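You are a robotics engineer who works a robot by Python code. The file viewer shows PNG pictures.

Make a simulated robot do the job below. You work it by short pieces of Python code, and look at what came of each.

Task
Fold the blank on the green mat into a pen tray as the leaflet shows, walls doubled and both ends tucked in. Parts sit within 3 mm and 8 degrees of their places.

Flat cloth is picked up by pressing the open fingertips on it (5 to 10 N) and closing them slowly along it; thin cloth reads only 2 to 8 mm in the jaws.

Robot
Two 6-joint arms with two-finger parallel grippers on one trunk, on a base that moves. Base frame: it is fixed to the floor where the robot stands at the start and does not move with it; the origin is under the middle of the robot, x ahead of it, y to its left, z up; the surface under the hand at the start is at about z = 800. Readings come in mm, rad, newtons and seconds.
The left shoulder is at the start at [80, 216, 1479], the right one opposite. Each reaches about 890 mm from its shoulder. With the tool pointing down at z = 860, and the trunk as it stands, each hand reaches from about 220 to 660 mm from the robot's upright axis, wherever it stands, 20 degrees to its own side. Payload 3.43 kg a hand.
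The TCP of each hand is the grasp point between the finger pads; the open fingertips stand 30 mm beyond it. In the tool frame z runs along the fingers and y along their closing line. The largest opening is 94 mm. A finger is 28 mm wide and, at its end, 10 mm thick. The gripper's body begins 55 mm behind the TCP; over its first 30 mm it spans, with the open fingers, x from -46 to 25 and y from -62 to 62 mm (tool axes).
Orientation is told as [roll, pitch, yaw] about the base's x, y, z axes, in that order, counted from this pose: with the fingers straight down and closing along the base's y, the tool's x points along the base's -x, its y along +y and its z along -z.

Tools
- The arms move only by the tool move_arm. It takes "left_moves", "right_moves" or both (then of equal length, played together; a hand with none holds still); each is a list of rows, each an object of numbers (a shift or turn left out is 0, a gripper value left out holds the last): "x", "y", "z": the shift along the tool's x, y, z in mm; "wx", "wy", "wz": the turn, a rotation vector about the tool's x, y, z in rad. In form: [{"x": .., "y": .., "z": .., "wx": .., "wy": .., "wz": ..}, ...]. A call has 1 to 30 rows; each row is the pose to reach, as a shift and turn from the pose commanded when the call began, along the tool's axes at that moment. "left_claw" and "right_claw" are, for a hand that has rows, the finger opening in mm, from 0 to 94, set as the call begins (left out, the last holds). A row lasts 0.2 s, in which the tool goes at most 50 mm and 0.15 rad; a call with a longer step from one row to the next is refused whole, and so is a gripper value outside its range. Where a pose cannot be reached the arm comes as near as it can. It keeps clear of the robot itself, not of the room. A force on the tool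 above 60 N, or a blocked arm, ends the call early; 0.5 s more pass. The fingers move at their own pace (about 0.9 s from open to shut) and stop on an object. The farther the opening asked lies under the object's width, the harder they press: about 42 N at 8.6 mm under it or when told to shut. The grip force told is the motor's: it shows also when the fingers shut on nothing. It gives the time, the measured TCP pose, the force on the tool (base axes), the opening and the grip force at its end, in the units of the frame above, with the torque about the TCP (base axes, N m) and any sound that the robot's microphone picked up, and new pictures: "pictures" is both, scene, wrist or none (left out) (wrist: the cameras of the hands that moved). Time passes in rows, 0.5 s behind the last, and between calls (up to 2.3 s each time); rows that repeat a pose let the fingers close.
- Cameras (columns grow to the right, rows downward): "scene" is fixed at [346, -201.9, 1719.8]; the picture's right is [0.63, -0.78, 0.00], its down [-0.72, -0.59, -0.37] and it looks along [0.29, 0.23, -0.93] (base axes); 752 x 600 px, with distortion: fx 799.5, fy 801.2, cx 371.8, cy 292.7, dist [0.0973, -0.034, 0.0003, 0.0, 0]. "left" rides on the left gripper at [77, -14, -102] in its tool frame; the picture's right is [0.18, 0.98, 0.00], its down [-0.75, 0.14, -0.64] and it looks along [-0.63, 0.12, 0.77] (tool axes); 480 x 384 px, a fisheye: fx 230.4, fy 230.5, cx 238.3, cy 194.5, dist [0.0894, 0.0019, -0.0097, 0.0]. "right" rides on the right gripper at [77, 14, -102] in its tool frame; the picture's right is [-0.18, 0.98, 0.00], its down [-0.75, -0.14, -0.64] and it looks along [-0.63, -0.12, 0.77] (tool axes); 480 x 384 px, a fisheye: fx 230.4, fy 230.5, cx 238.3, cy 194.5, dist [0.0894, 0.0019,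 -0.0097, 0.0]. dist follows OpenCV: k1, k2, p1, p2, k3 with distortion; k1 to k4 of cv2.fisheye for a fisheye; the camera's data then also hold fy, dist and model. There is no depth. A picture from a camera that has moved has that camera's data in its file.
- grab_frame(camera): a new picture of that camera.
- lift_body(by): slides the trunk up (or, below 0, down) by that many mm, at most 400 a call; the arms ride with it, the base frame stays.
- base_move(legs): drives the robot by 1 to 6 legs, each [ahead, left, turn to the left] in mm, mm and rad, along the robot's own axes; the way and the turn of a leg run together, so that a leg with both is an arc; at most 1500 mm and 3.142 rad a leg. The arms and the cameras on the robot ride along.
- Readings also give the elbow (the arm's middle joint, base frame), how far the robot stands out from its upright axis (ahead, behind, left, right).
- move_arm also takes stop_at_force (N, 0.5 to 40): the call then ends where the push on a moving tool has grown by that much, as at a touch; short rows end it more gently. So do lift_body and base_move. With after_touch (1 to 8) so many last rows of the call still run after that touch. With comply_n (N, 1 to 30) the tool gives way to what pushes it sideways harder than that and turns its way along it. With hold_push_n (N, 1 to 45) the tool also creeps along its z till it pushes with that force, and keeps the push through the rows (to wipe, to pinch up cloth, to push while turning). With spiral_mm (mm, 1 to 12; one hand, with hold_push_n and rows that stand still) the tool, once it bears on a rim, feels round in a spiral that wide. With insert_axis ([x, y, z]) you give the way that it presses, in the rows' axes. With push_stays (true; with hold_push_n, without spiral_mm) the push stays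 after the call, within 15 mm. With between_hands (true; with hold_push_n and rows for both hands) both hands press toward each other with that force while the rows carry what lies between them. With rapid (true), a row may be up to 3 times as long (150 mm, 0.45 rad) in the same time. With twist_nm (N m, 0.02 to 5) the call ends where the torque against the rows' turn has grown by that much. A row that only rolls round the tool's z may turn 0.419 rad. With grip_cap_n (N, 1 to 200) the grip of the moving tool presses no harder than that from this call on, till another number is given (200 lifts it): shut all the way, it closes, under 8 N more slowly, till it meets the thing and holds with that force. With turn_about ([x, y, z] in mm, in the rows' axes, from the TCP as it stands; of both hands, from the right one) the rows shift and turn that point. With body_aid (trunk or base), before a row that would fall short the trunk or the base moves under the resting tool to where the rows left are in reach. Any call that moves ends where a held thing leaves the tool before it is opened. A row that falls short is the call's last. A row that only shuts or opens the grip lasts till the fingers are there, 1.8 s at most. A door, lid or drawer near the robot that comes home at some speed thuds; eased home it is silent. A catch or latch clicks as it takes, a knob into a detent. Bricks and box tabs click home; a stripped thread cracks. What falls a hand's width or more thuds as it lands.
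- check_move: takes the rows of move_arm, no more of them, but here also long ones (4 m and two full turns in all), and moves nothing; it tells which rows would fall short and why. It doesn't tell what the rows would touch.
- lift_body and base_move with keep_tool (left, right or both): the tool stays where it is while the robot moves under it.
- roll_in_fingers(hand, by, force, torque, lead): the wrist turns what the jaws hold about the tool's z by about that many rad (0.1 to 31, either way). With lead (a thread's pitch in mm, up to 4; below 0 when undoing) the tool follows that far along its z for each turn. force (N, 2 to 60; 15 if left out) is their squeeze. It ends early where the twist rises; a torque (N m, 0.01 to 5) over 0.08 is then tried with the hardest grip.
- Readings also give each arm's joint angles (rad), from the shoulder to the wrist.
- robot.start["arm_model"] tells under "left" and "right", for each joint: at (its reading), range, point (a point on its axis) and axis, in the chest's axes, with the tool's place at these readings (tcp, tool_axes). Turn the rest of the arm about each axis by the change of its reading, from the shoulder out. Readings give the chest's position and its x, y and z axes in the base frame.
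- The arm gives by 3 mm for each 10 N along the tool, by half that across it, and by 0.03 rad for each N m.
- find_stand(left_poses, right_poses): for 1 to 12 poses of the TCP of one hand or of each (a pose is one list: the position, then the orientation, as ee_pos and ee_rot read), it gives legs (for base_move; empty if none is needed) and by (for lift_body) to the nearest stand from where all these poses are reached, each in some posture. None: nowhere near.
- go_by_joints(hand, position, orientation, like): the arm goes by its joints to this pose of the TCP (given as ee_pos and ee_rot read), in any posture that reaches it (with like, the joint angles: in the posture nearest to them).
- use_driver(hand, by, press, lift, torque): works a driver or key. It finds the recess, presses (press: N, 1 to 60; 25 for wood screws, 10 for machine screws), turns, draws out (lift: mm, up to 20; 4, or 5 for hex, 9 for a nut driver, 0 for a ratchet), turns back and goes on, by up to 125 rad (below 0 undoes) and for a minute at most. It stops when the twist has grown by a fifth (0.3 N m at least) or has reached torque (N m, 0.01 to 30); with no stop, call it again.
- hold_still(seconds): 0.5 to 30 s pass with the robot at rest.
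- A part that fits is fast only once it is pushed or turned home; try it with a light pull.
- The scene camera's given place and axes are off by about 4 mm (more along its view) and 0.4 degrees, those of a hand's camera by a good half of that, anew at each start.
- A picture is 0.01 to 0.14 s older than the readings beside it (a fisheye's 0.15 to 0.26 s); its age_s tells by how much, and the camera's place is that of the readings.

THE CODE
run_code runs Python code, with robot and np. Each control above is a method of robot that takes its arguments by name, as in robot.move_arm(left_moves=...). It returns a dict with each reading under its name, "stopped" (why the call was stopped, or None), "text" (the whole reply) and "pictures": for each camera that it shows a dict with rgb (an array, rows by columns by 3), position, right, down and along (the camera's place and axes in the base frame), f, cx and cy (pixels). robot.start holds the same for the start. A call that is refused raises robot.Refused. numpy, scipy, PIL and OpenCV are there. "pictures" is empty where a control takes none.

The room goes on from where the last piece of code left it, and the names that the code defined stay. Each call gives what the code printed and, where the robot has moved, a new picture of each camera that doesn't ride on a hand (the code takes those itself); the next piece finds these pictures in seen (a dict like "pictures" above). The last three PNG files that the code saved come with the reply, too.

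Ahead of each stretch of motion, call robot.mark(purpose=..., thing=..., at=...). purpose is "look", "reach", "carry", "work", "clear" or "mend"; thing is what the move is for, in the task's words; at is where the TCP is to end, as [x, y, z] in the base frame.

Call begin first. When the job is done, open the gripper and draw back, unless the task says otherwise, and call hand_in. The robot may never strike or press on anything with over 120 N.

Request:
begin()

```text
The code runs in /workdir/runs/start0.
t: 0.0
left_ee_pos: [524.0, 184.1, 1039.3]
left_ee_rot: [0.0, 0.002, -0.002]
left_wrist_force: [0.3, 0.1, 1.0]
left_wrist_torque: [0.01, 0.02, 0.02]
left_grip_width: 94.2
left_grasp_force: 0.1
left_joint angles: [-0.073, 0.297, 0.0, 1.714, 0.0, -2.011, 0.073]
left_elbow: [218.9, 206.9, 1143.0]
right_ee_pos: [504.8, -175.0, 1012.9]
right_ee_rot: [0.0, 0.0, -0.001]
right_wrist_force: [-0.3, 0.1, 0.0]
right_wrist_torque: [-0.01, 0.02, 0.01]
right_grip_width: 94.1
right_grasp_force: 0.0
right_joint angles: [-0.096, 0.229, 0.0, 1.723, 0.0, -1.951, 0.094]
right_elbow: [196.1, -203.0, 1135.6]
trunk travel left (down, up): [-811.0, 29.0]
robot x, y, heading: [-3.6, 0.9, 0.006]
stands out: [570.0, 332.0, 305.0, 304.0]
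chest position: [0.3, -0.7, 1479.5]
chest axes: [[1.0, 0.0, -0.0002], [0.0, 1.0, 0.0], [0.0002, 0.0, 1.0]]
at 0 s; pictures: scene
```

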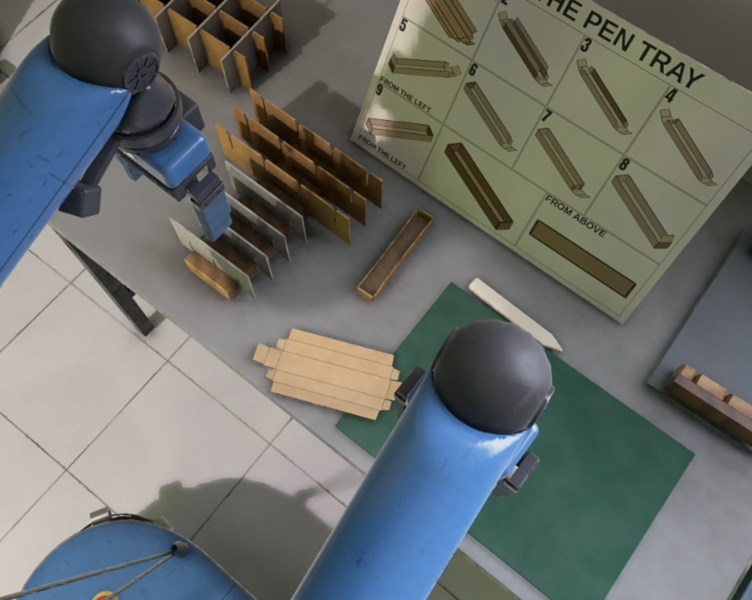

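```python
from PIL import Image
import cv2, json
print(robot.start.keys())
for k,v in robot.start.items():
    if k not in('pictures','text'): print(k,v)
for c in ['scene','left','right']:
    r=robot.grab_frame(camera=c)
    p=r['pictures'][c]
    print({k:v for k,v in p.items() if k!='rgb'})
    im=Image.fromarray(p['rgb']); im=im.resize((im.width*2,im.height*2),Image.LANCZOS); im.save(f'{c}.png')
```

```text
dict_keys(['stopped', 'text', 't', 'left_ee_pos', 'left_ee_rot', 'left_wrist_force', 'left_wrist_torque', 'left_grip_width', 'left_grasp_force', 'left_joint angles', 'left_elbow', 'right_ee_pos', 'right_ee_rot', 'right_wrist_force', 'right_wrist_torque', 'right_grip_width', 'right_grasp_force', 'right_joint angles', 'right_elbow', 'trunk travel left (down, up)', 'robot x, y, heading', 'stands out', 'chest position', 'chest axes', 'pictures', 'arm_model'])
stopped None
t 0.0
left_ee_pos [524.0, 184.1, 1039.3]
left_ee_rot [0.0, 0.002, -0.002]
left_wrist_force [0.3, 0.1, 1.0]
left_wrist_torque [0.01, 0.02, 0.02]
left_grip_width 94.2
left_grasp_force 0.1
left_joint angles [-0.073, 0.297, 0.0, 1.714, 0.0, -2.011, 0.073]
left_elbow [218.9, 206.9, 1143.0]
right_ee_pos [504.8, -175.0, 1012.9]
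right_ee_rot [0.0, 0.0, -0.001]
right_wrist_force [-0.3, 0.1, 0.0]
right_wrist_torque [-0.01, 0.02, 0.01]
right_grip_width 94.1
right_grasp_force 0.0
right_joint angles [-0.096, 0.229, 0.0, 1.723, 0.0, -1.951, 0.094]
right_elbow [196.1, -203.0, 1135.6]
trunk travel left (down, up) [-811.0, 29.0]
robot x, y, heading [-3.6, 0.9, 0.006]
stands out [570.0, 332.0, 305.0, 304.0]
chest position [0.3, -0.7, 1479.5]
chest axes [[1.0, 0.0, -0.0002], [0.0, 1.0, 0.0], [0.0002, 0.0, 1.0]]
arm_model {'left': {'at': [-0.07243, 0.29688, 0.0, 1.71391, 0.0, -2.0101, 0.07243], 'range': [[-1.8675, 1.8675], [-1.15192, 2.16421], [0.0, 0.0], [0.03491, 2.56563], [-2.86234, 2.86234], [-2.00713, 2.00713], [-3.00197, 3.00197]], 'point': [[79.6, 215.6, 102.1], [79.6, 215.6, 0.2], [111.4, 213.3, -103.7], [220.8, 205.4, -335.5], [328.2, 197.6, -325.7], [523.1, 183.5, -233.6], [523.1, 183.5, -303.6]], 'axis': [[-0.0002, 0.0, 1.0], [-0.0724, -0.9974, 0.0], [0.0, 0.0, 0.0], [-0.0724, -0.9974, 0.0], [-0.9023, 0.0655, -0.4262], [-0.0724, -0.9974, -0.0001], [-0.001, 0.0, 1.0]], 'slides': [False, False, False, False, False, False, False], 'tcp': [523.3, 183.4, -438.6], 'tool_axes': [[-1.0, -0.0001, -0.001], [-0.0001, 1.0, 0.0], [0.001, 0.0, -1.0]]}, 'right': {'at': [-0.09547, 0.22934, 0.0, 1.72194, -0.00035, -1.95075, 0.09495], 'range': [[-1.8675, 1.8675], [-1.15192, 2.16421], [0.0, 0.0], [0.03491, 2.56563], [-2.86234, 2.86234], [-2.00713, 2.00713], [-3.00197, 3.00197]], 'point': [[79.6, -215.6, 102.1], [79.6, -215.6, 0.2], [104.3, -213.3, -105.6], [197.6, -204.3, -344.3], [305.2, -194.0, -340.9], [504.8, -174.9, -260.6], [504.9, -175.0, -330.6]], 'axis': [[0.0002, 0.0, -1.0], [0.0953, -0.9954, 0.0], [0.0, 0.0, 0.0], [0.0953, -0.9954, 0.0], [0.9242, 0.0885, 0.3716], [0.0952, -0.9955, 0.0003], [0.0008, -0.0003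, -1.0]], 'slides': [False, False, False, False, False, False, False], 'tcp': [505.0, -175.0, -465.6], 'tool_axes': [[-1.0, -0.0004, -0.0008], [-0.0004, 1.0, -0.0003], [0.0008, -0.0003, -1.0]]}}
{'position': array([ 346. , -201.9, 1719.8]), 'right': array([ 0.6303, -0.7764,  0.    ]), 'down': array([-0.7219, -0.586 , -0.3682]), 'along': array([ 0.2858,  0.232 , -0.9298]), 'f': 799.5, 'cx': 371.8, 'cy': 292.7, 'fy': 801.2, 'dist': array([ 0.0973, -0.034 ,  0.0003,  0.    ,  0.    ]), 'model': 'radial', 'age_s': 0.043}
{'position': array([ 447.3,  169.6, 1141.8]), 'right': array([-0.1837,  0.983 , -0.    ]), 'down': array([0.7532, 0.1408, 0.6425]), 'along': array([ 0.6315,  0.118 , -0.7663]), 'f': 230.4, 'cx': 238.3, 'cy': 194.5, 'fy': 230.5, 'dist': array([ 0.0894,  0.0019, -0.0097,  0.    ]), 'model': 'fisheye', 'age_s': 0.197}
{'position': array([ 429.3, -160.5, 1115. ]), 'right': array([ 1.840e-01,  9.829e-01, -1.000e-04]), 'down': array([ 0.7541, -0.1411,  0.6414]), 'along': array([ 0.6305, -0.118 , -0.7671]), 'f': 230.4, 'cx': 238.3, 'cy': 194.5, 'fy': 230.5, 'dist': array([ 0.0894,  0.0019, -0.0097,  0.    ]), 'model': 'fisheye', 'age_s': 0.168}
at 0 s; pictures: scene.png, left.png, right.png
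```

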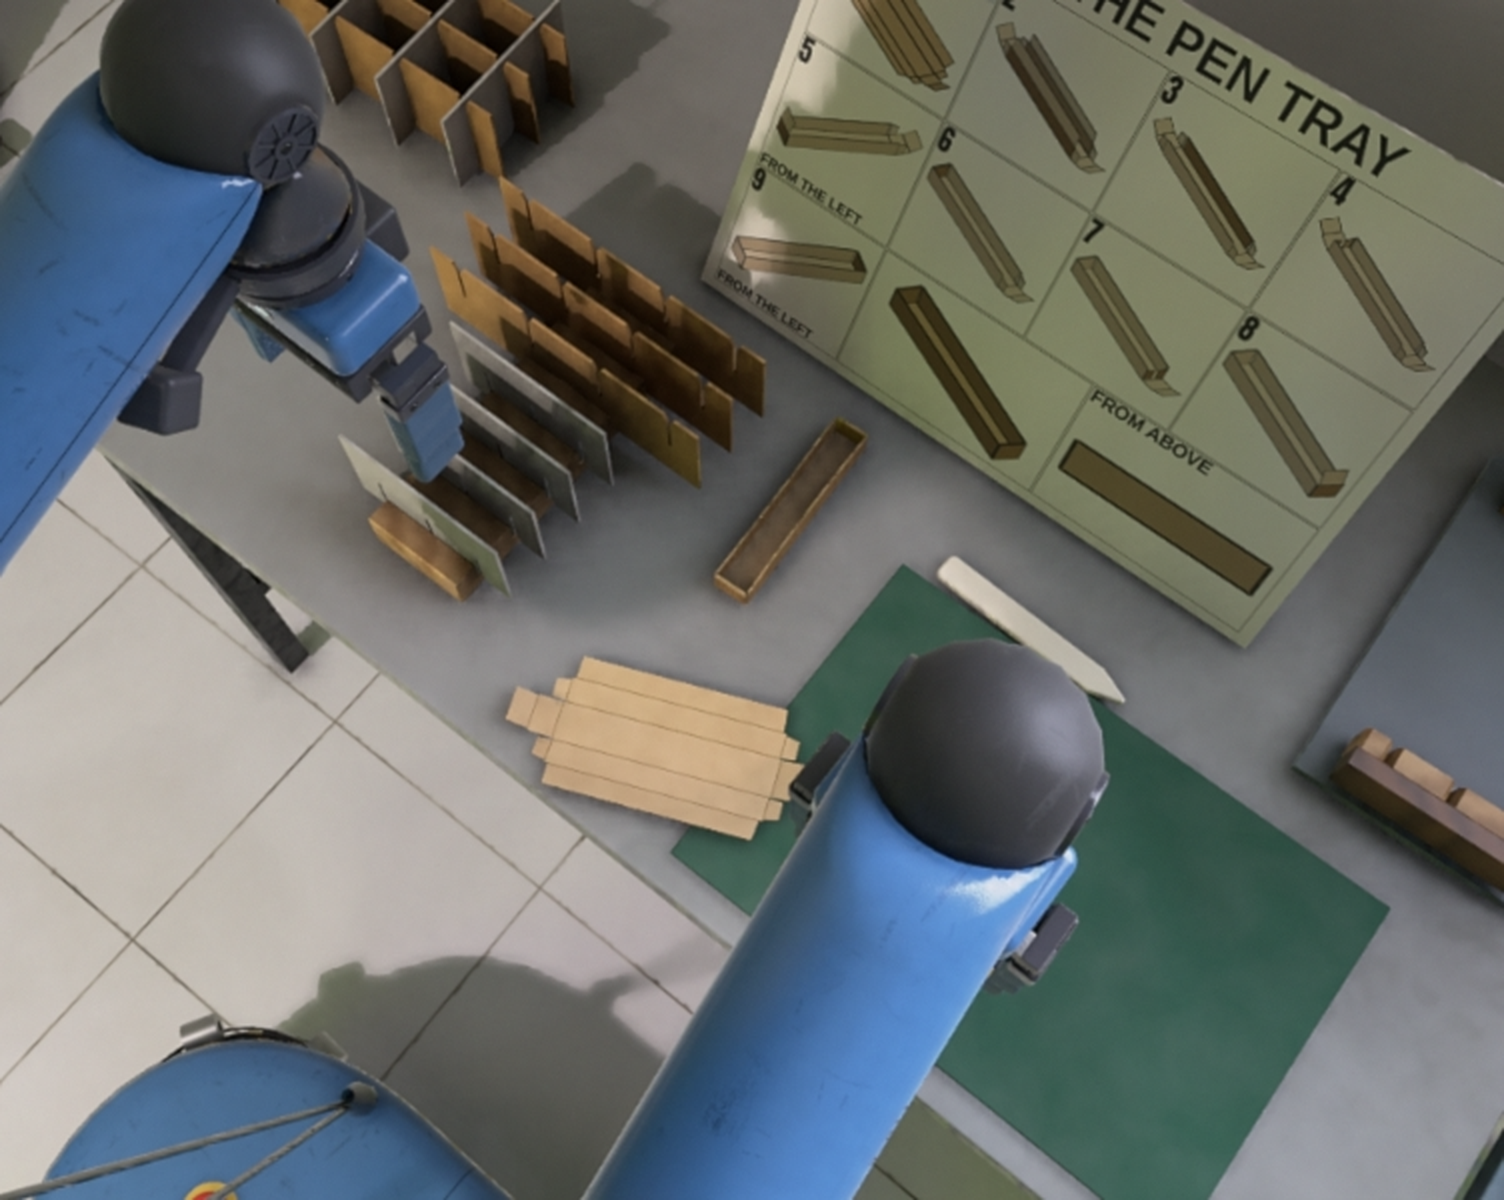

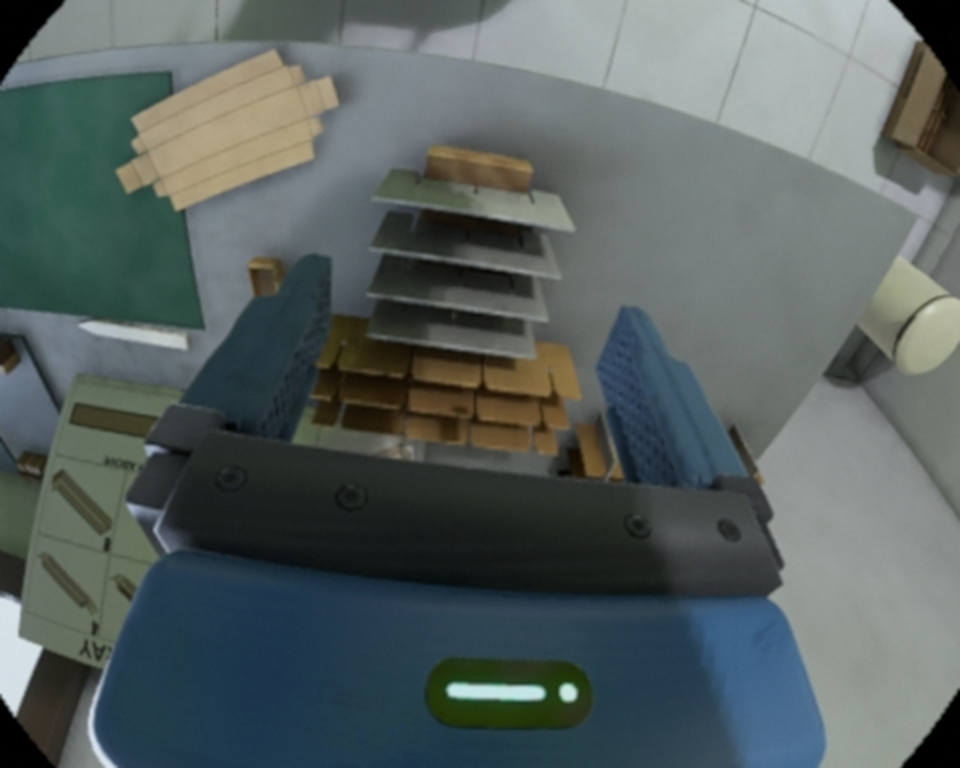

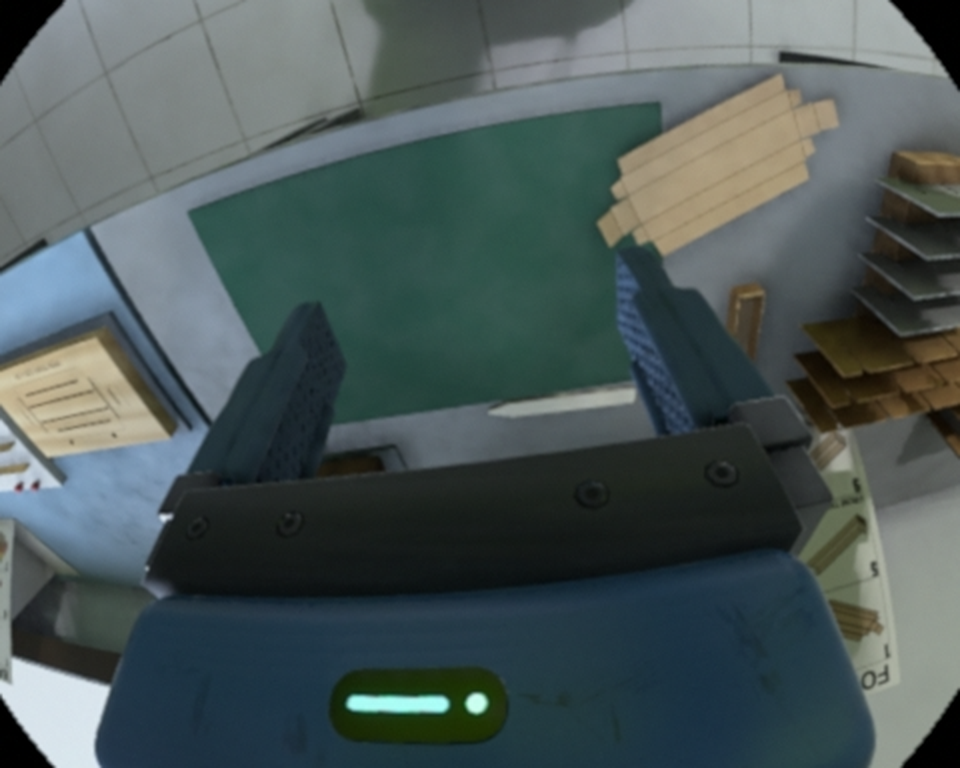

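```python
def grab(c,n=1):
    acc=None
    for i in range(n):
        p=robot.grab_frame(camera=c)['pictures'][c]
        acc=p['rgb'].astype(np.float32) if acc is None else acc+p['rgb']
    p=dict(p); p['rgb']=(acc/n).clip(0,255).astype(np.uint8); p['f32']=acc/n
    return p
def proj(p,P):
    P=np.asarray(P,float); sh=P.shape[:-1]; P=P.reshape(-1,3)-p['position']
    X=P@p['right'];Y=P@p['down'];Z=P@p['along']
    d=p['dist']
    if p['model']=='fisheye':
        r=np.hypot(X,Y)+1e-9; th=np.arctan2(r,Z)
        thd=th*(1+d[0]*th**2+d[1]*th**4+d[2]*th**6+d[3]*th**8)
        x=X/r*thd;y=Y/r*thd
    else:
        a=X/Z;b=Y/Z;r2=a*a+b*b;k=1+d[0]*r2+d[1]*r2**2+d[4]*r2**3
        x=a*k+2*d[2]*a*b+d[3]*(r2+2*a*a);y=b*k+d[2]*(r2+2*b*b)+2*d[3]*a*b
    return np.stack([p['f']*x+p['cx'],p['fy']*y+p['cy']],-1).reshape(sh+(2,))
def ray(p,uv):
    K=np.array([[p['f'],0,p['cx']],[0,p['fy'],p['cy']],[0,0,1]])
    if p['model']=='fisheye':
        x=(uv[0]-p['cx'])/p['f'];y=(uv[1]-p['cy'])/p['fy'];thd=np.hypot(x,y)+1e-12;d=p['dist'];th=thd
        for i in range(30): th=thd/(1+d[0]*th**2+d[1]*th**4+d[2]*th**6+d[3]*th**8)
        v=np.array([x/thd*np.sin(th),y/thd*np.sin(th),np.cos(th)])
    else:
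        q=cv2.undistortPoints(np.array([[uv]],float),K,np.array(p['dist']))[0,0]; v=np.array([q[0],q[1],1])
    w=v[0]*p['right']+v[1]*p['down']+v[2]*p['along']
    return w/np.linalg.norm(w)
def hit(p,uv,z):
    w=ray(p,uv); return p['position']+w*(z-p['position'][2])/w[2]
def tri(obs):
    A=np.zeros((3,3));b=np.zeros(3)
    for p,uv in obs:
        w=ray(p,uv);M=np.eye(3)-np.outer(w,w);A+=M;b+=M@p['position']
    X=np.linalg.solve(A,b)
    return X,[np.round(proj(p,X)-uv,1) for p,uv in obs]
def ortho(p,o,eu,ev,ur,vr,s):
    u=np.arange(ur[0],ur[1],1/s);v=np.arange(vr[0],vr[1],1/s)
    U,V=np.meshgrid(u,v)
    P=np.asarray(o,float)+U[...,None]*np.asarray(eu,float)+V[...,None]*np.asarray(ev,float)
    m=proj(p,P).astype(np.float32)
    return cv2.remap(p['rgb'],m[...,0],m[...,1],cv2.INTER_CUBIC)
def save(a,n): Image.fromarray(a).save(n)
def crop(p,x0,y0,x1,y1,s,n):
    a=p['rgb'][y0:y1,x0:x1]; a=cv2.resize(a,None,fx=s,fy=s,interpolation=cv2.INTER_CUBIC); save(a,n); return a
S0=grab('scene',12);L0=grab('left',8);R0=grab('right',8)
print(robot.grab_frame(camera='scene')['text'])
src=np.float32([[351,139],[622,323],[752,180],[398,0]])
# leaflet homography from grid points
src=np.float32([[354,138],[621,317],[707,204],[388,17]])
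dst=np.float32([[40,1100],[1540,1100],[1540,620],[40,620]])
H=cv2.getPerspectiveTransform(src,dst)
a=cv2.warpPerspective(S0['rgb'],H,(1600,1150),flags=cv2.INTER_CUBIC); save(a,'leaf.png')
a=ortho(S0,[0,0,800],[0,-1,0],[-1,0,0],(-250,150),(-750,-300),3); save(a,'top.png')
```

```text
taken
at 0 s; pictures: leaf.png, top.png
```

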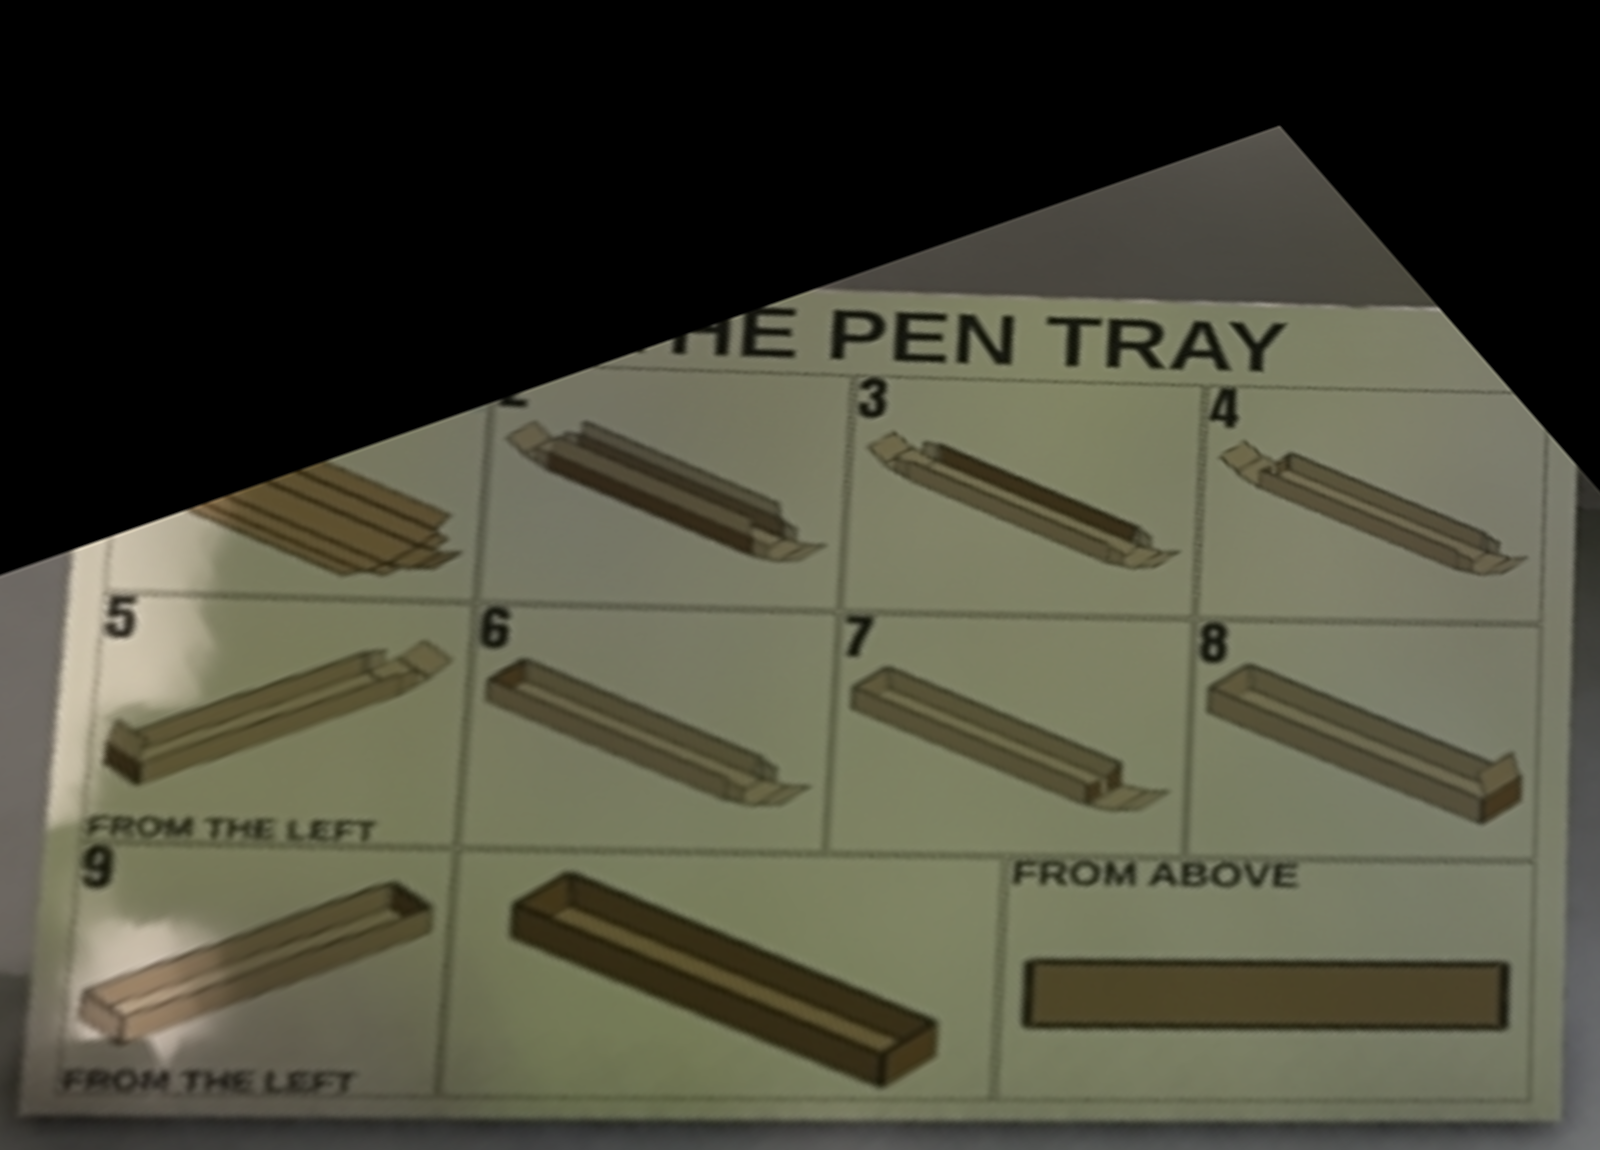

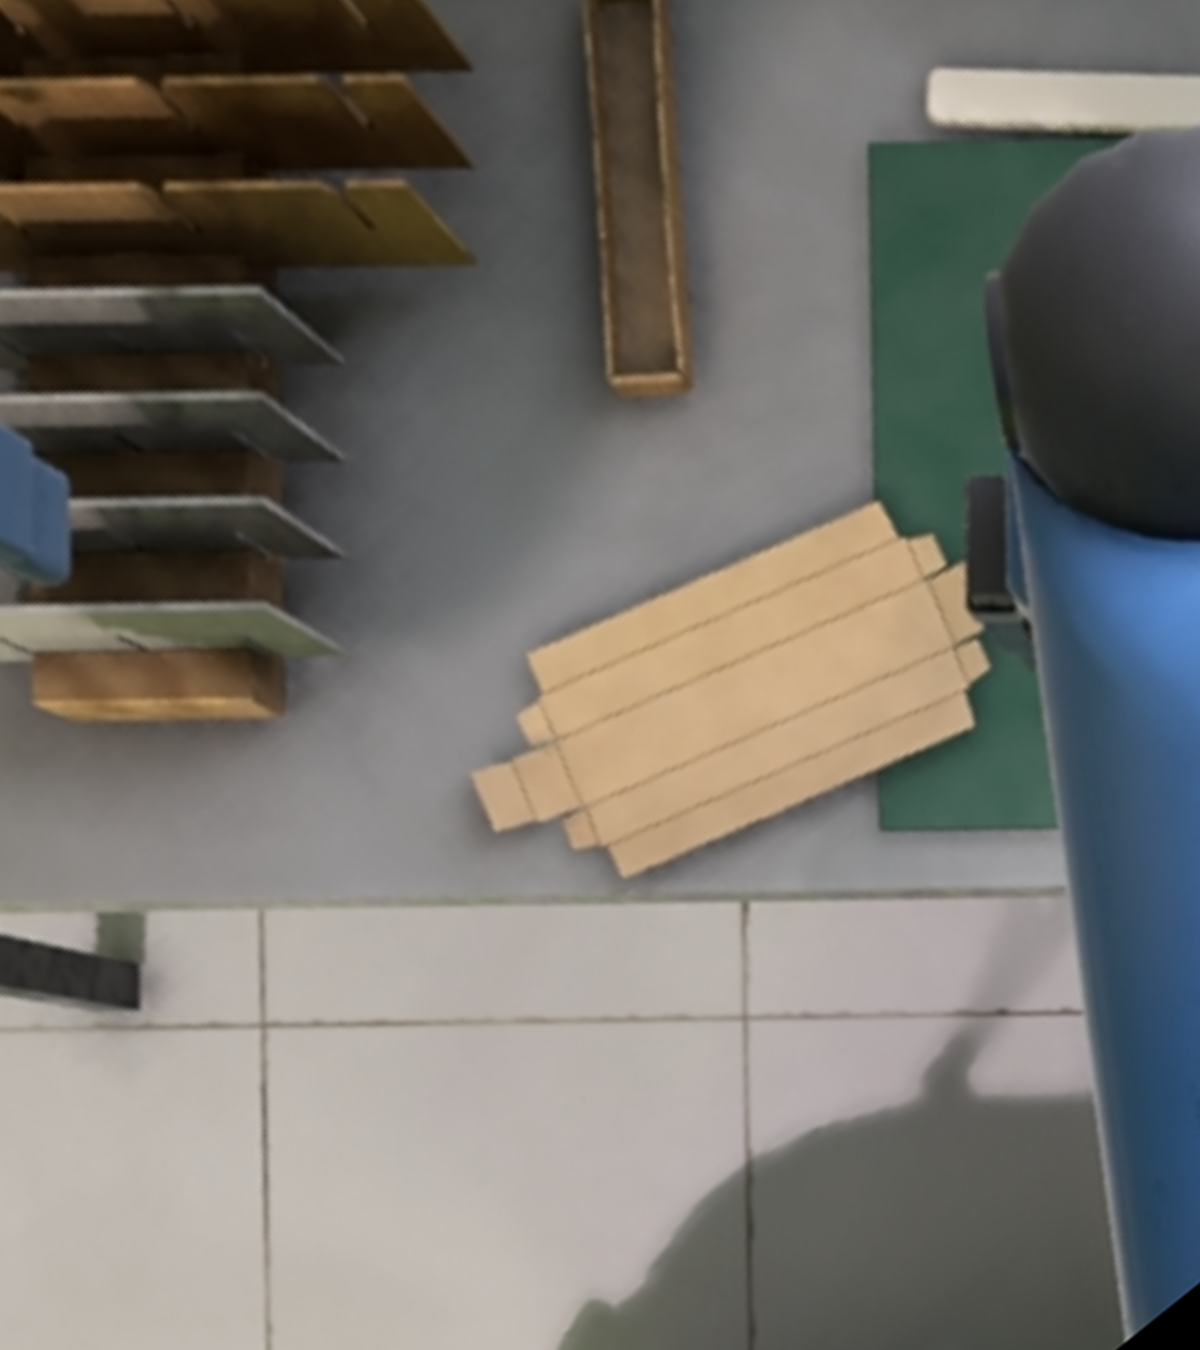

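```python
def panel(x0,y0,x1,y1,s=2.0):
    T=np.array([[s,0,-s*x0],[0,s*1.25,-s*1.25*y0],[0,0,1]])
    a=cv2.warpPerspective(S0['f32'],T@H,(int((x1-x0)*s),int((y1-y0)*s*1.25)),flags=cv2.INTER_LANCZOS4)
    b=cv2.GaussianBlur(a,(0,0),7); a=a+1.0*(a-b)
    return (a*1.6).clip(0,255).astype(np.uint8)
ps=[panel(100,370,480,600),panel(480,380,860,610),panel(840,380,1220,610),panel(1190,390,1570,620)]
save(np.vstack([np.hstack(ps[:2]),np.hstack(ps[2:])]),'a.png')
ps=[panel(90,610,470,840),panel(460,610,840,840),panel(830,620,1210,850),panel(1180,620,1560,850)]
save(np.vstack([np.hstack(ps[:2]),np.hstack(ps[2:])]),'b.png')
crop(S0,240,190,460,430,6,'c.png')
```

```text
at 0 s; pictures: a.png, b.png, c.png
```

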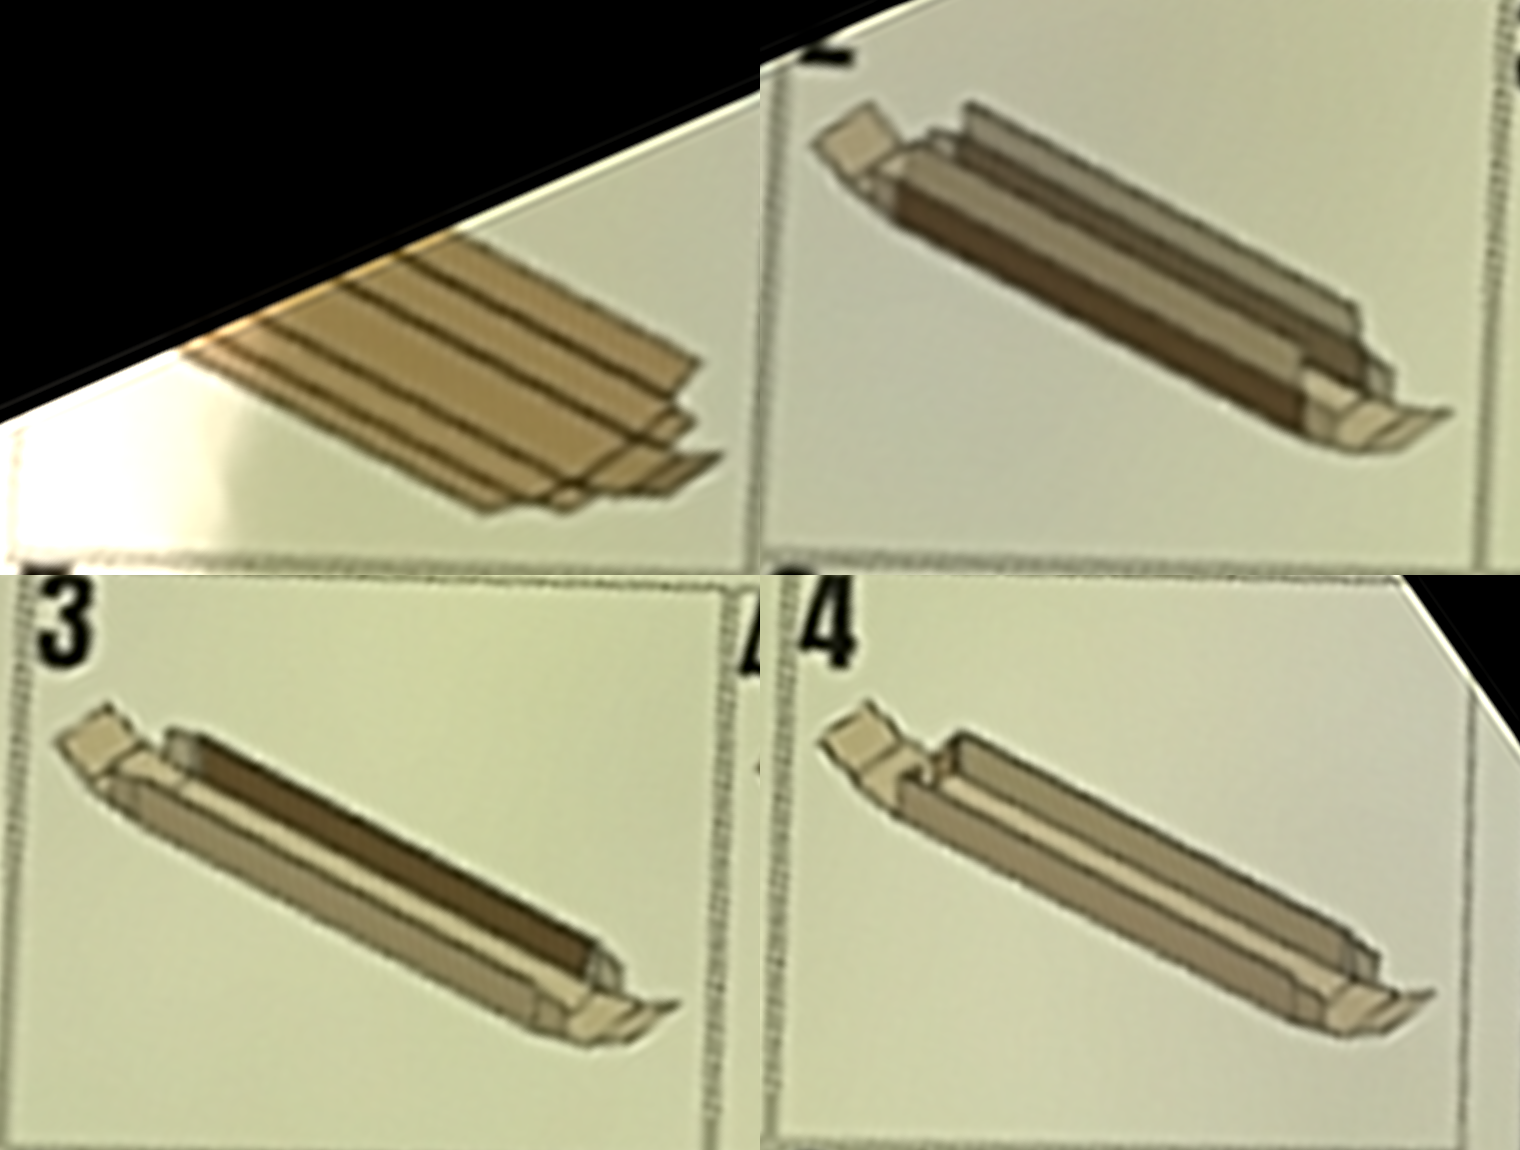

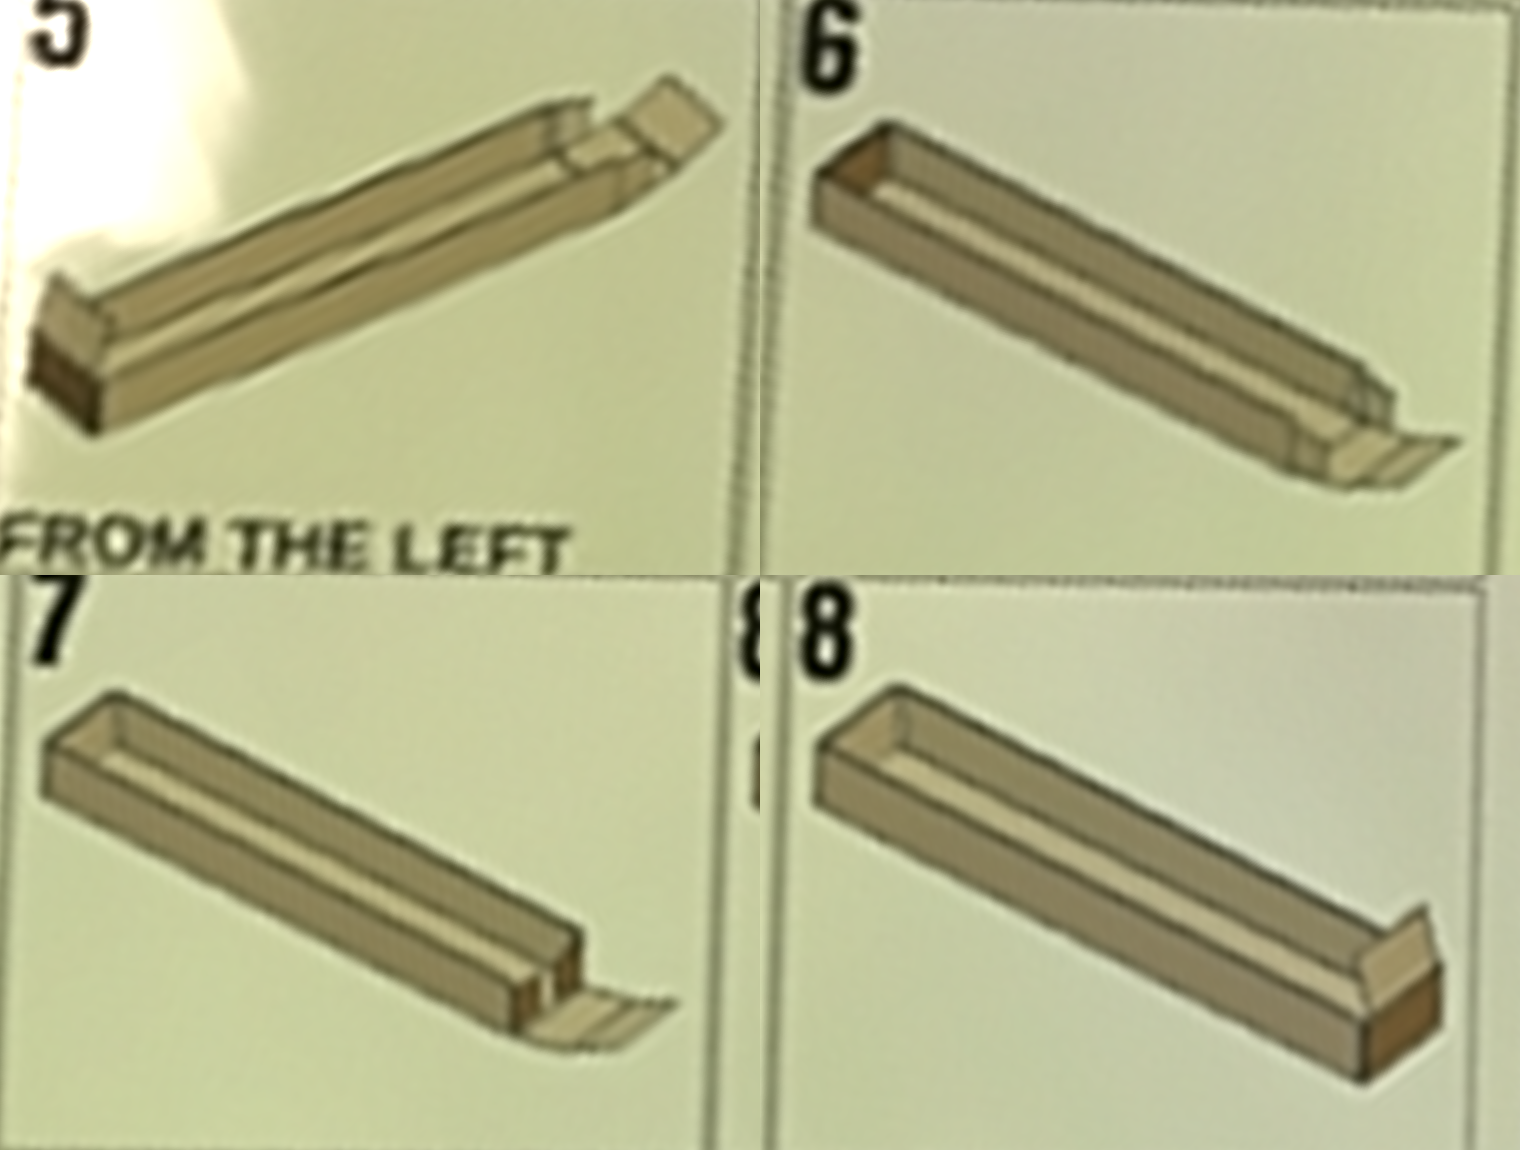

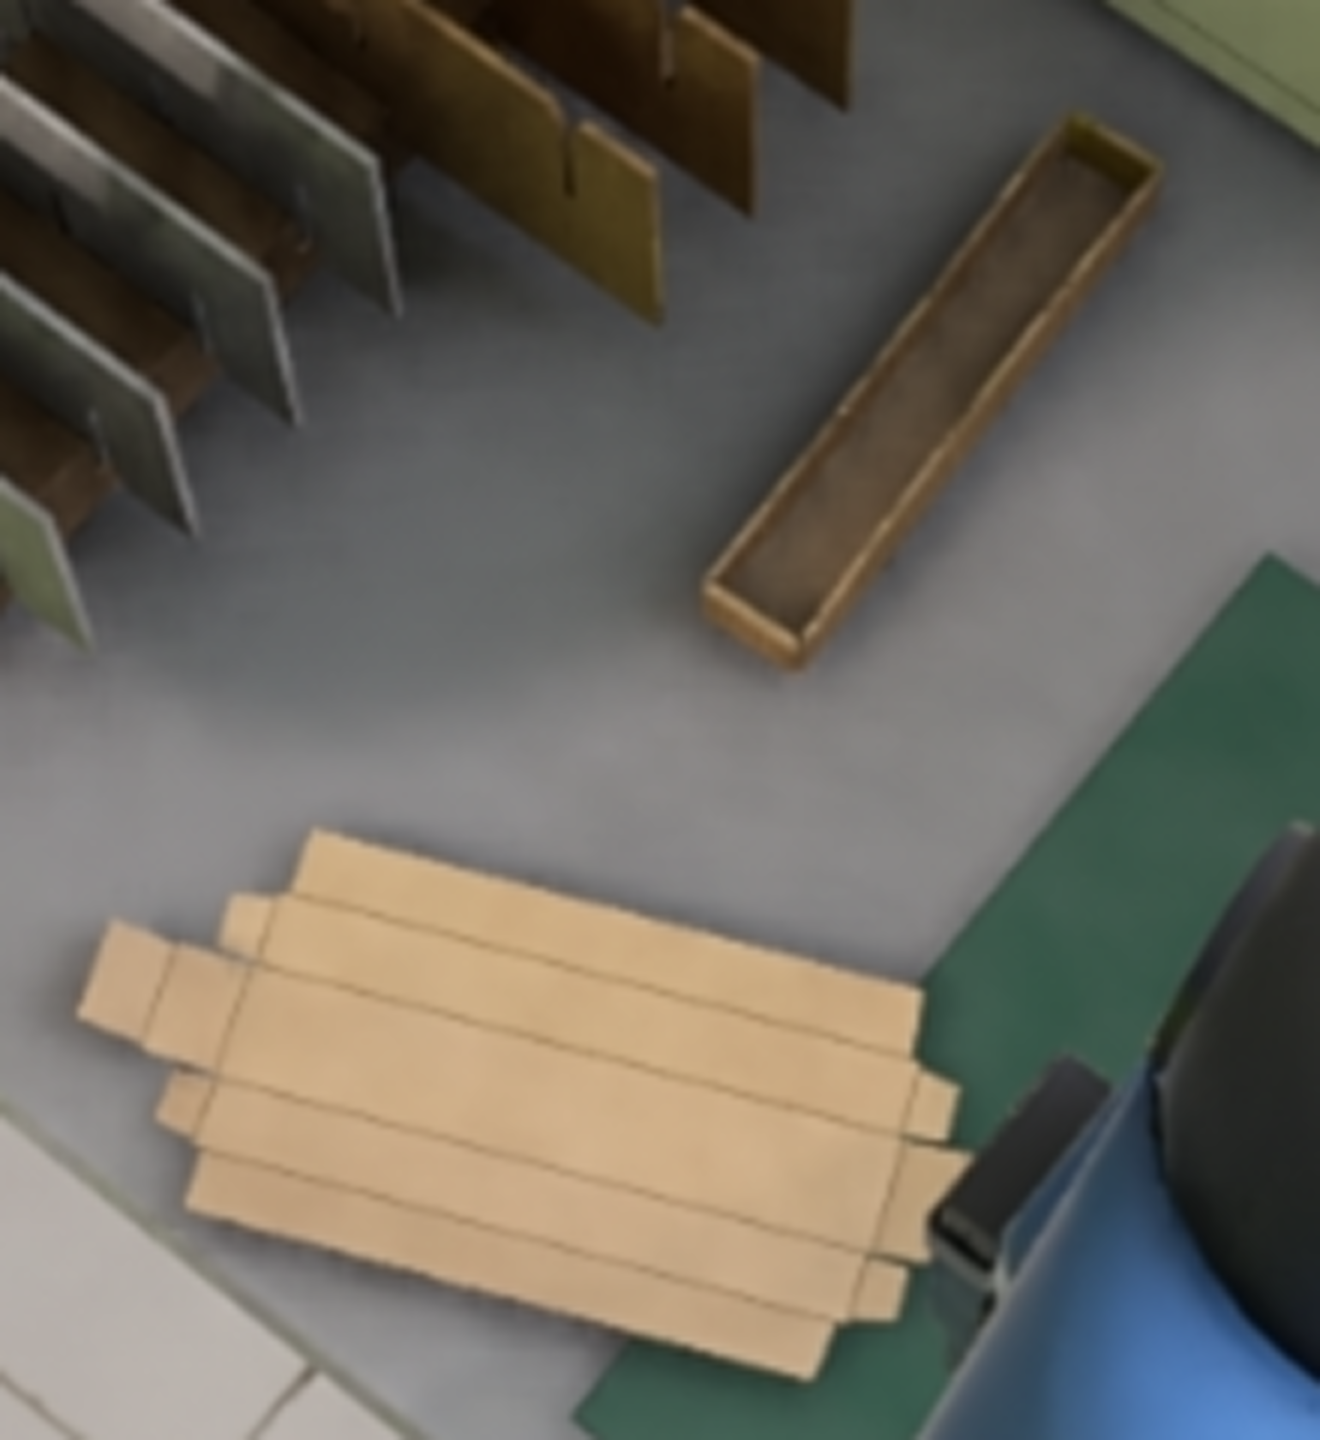

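```python
crop(L0,45,15,185,115,10,'a.png')
crop(R0,290,28,430,138,10,'b.png')
a=crop(R0,80,110,400,260,5,'c.png'); b=crop(L0,70,110,390,260,5,'c.png')
save((np.vstack([a,b]).astype(float)*1.7).clip(0,255).astype(np.uint8),'c.png')
```

```text
at 0 s; pictures: a.png, b.png, c.png
```

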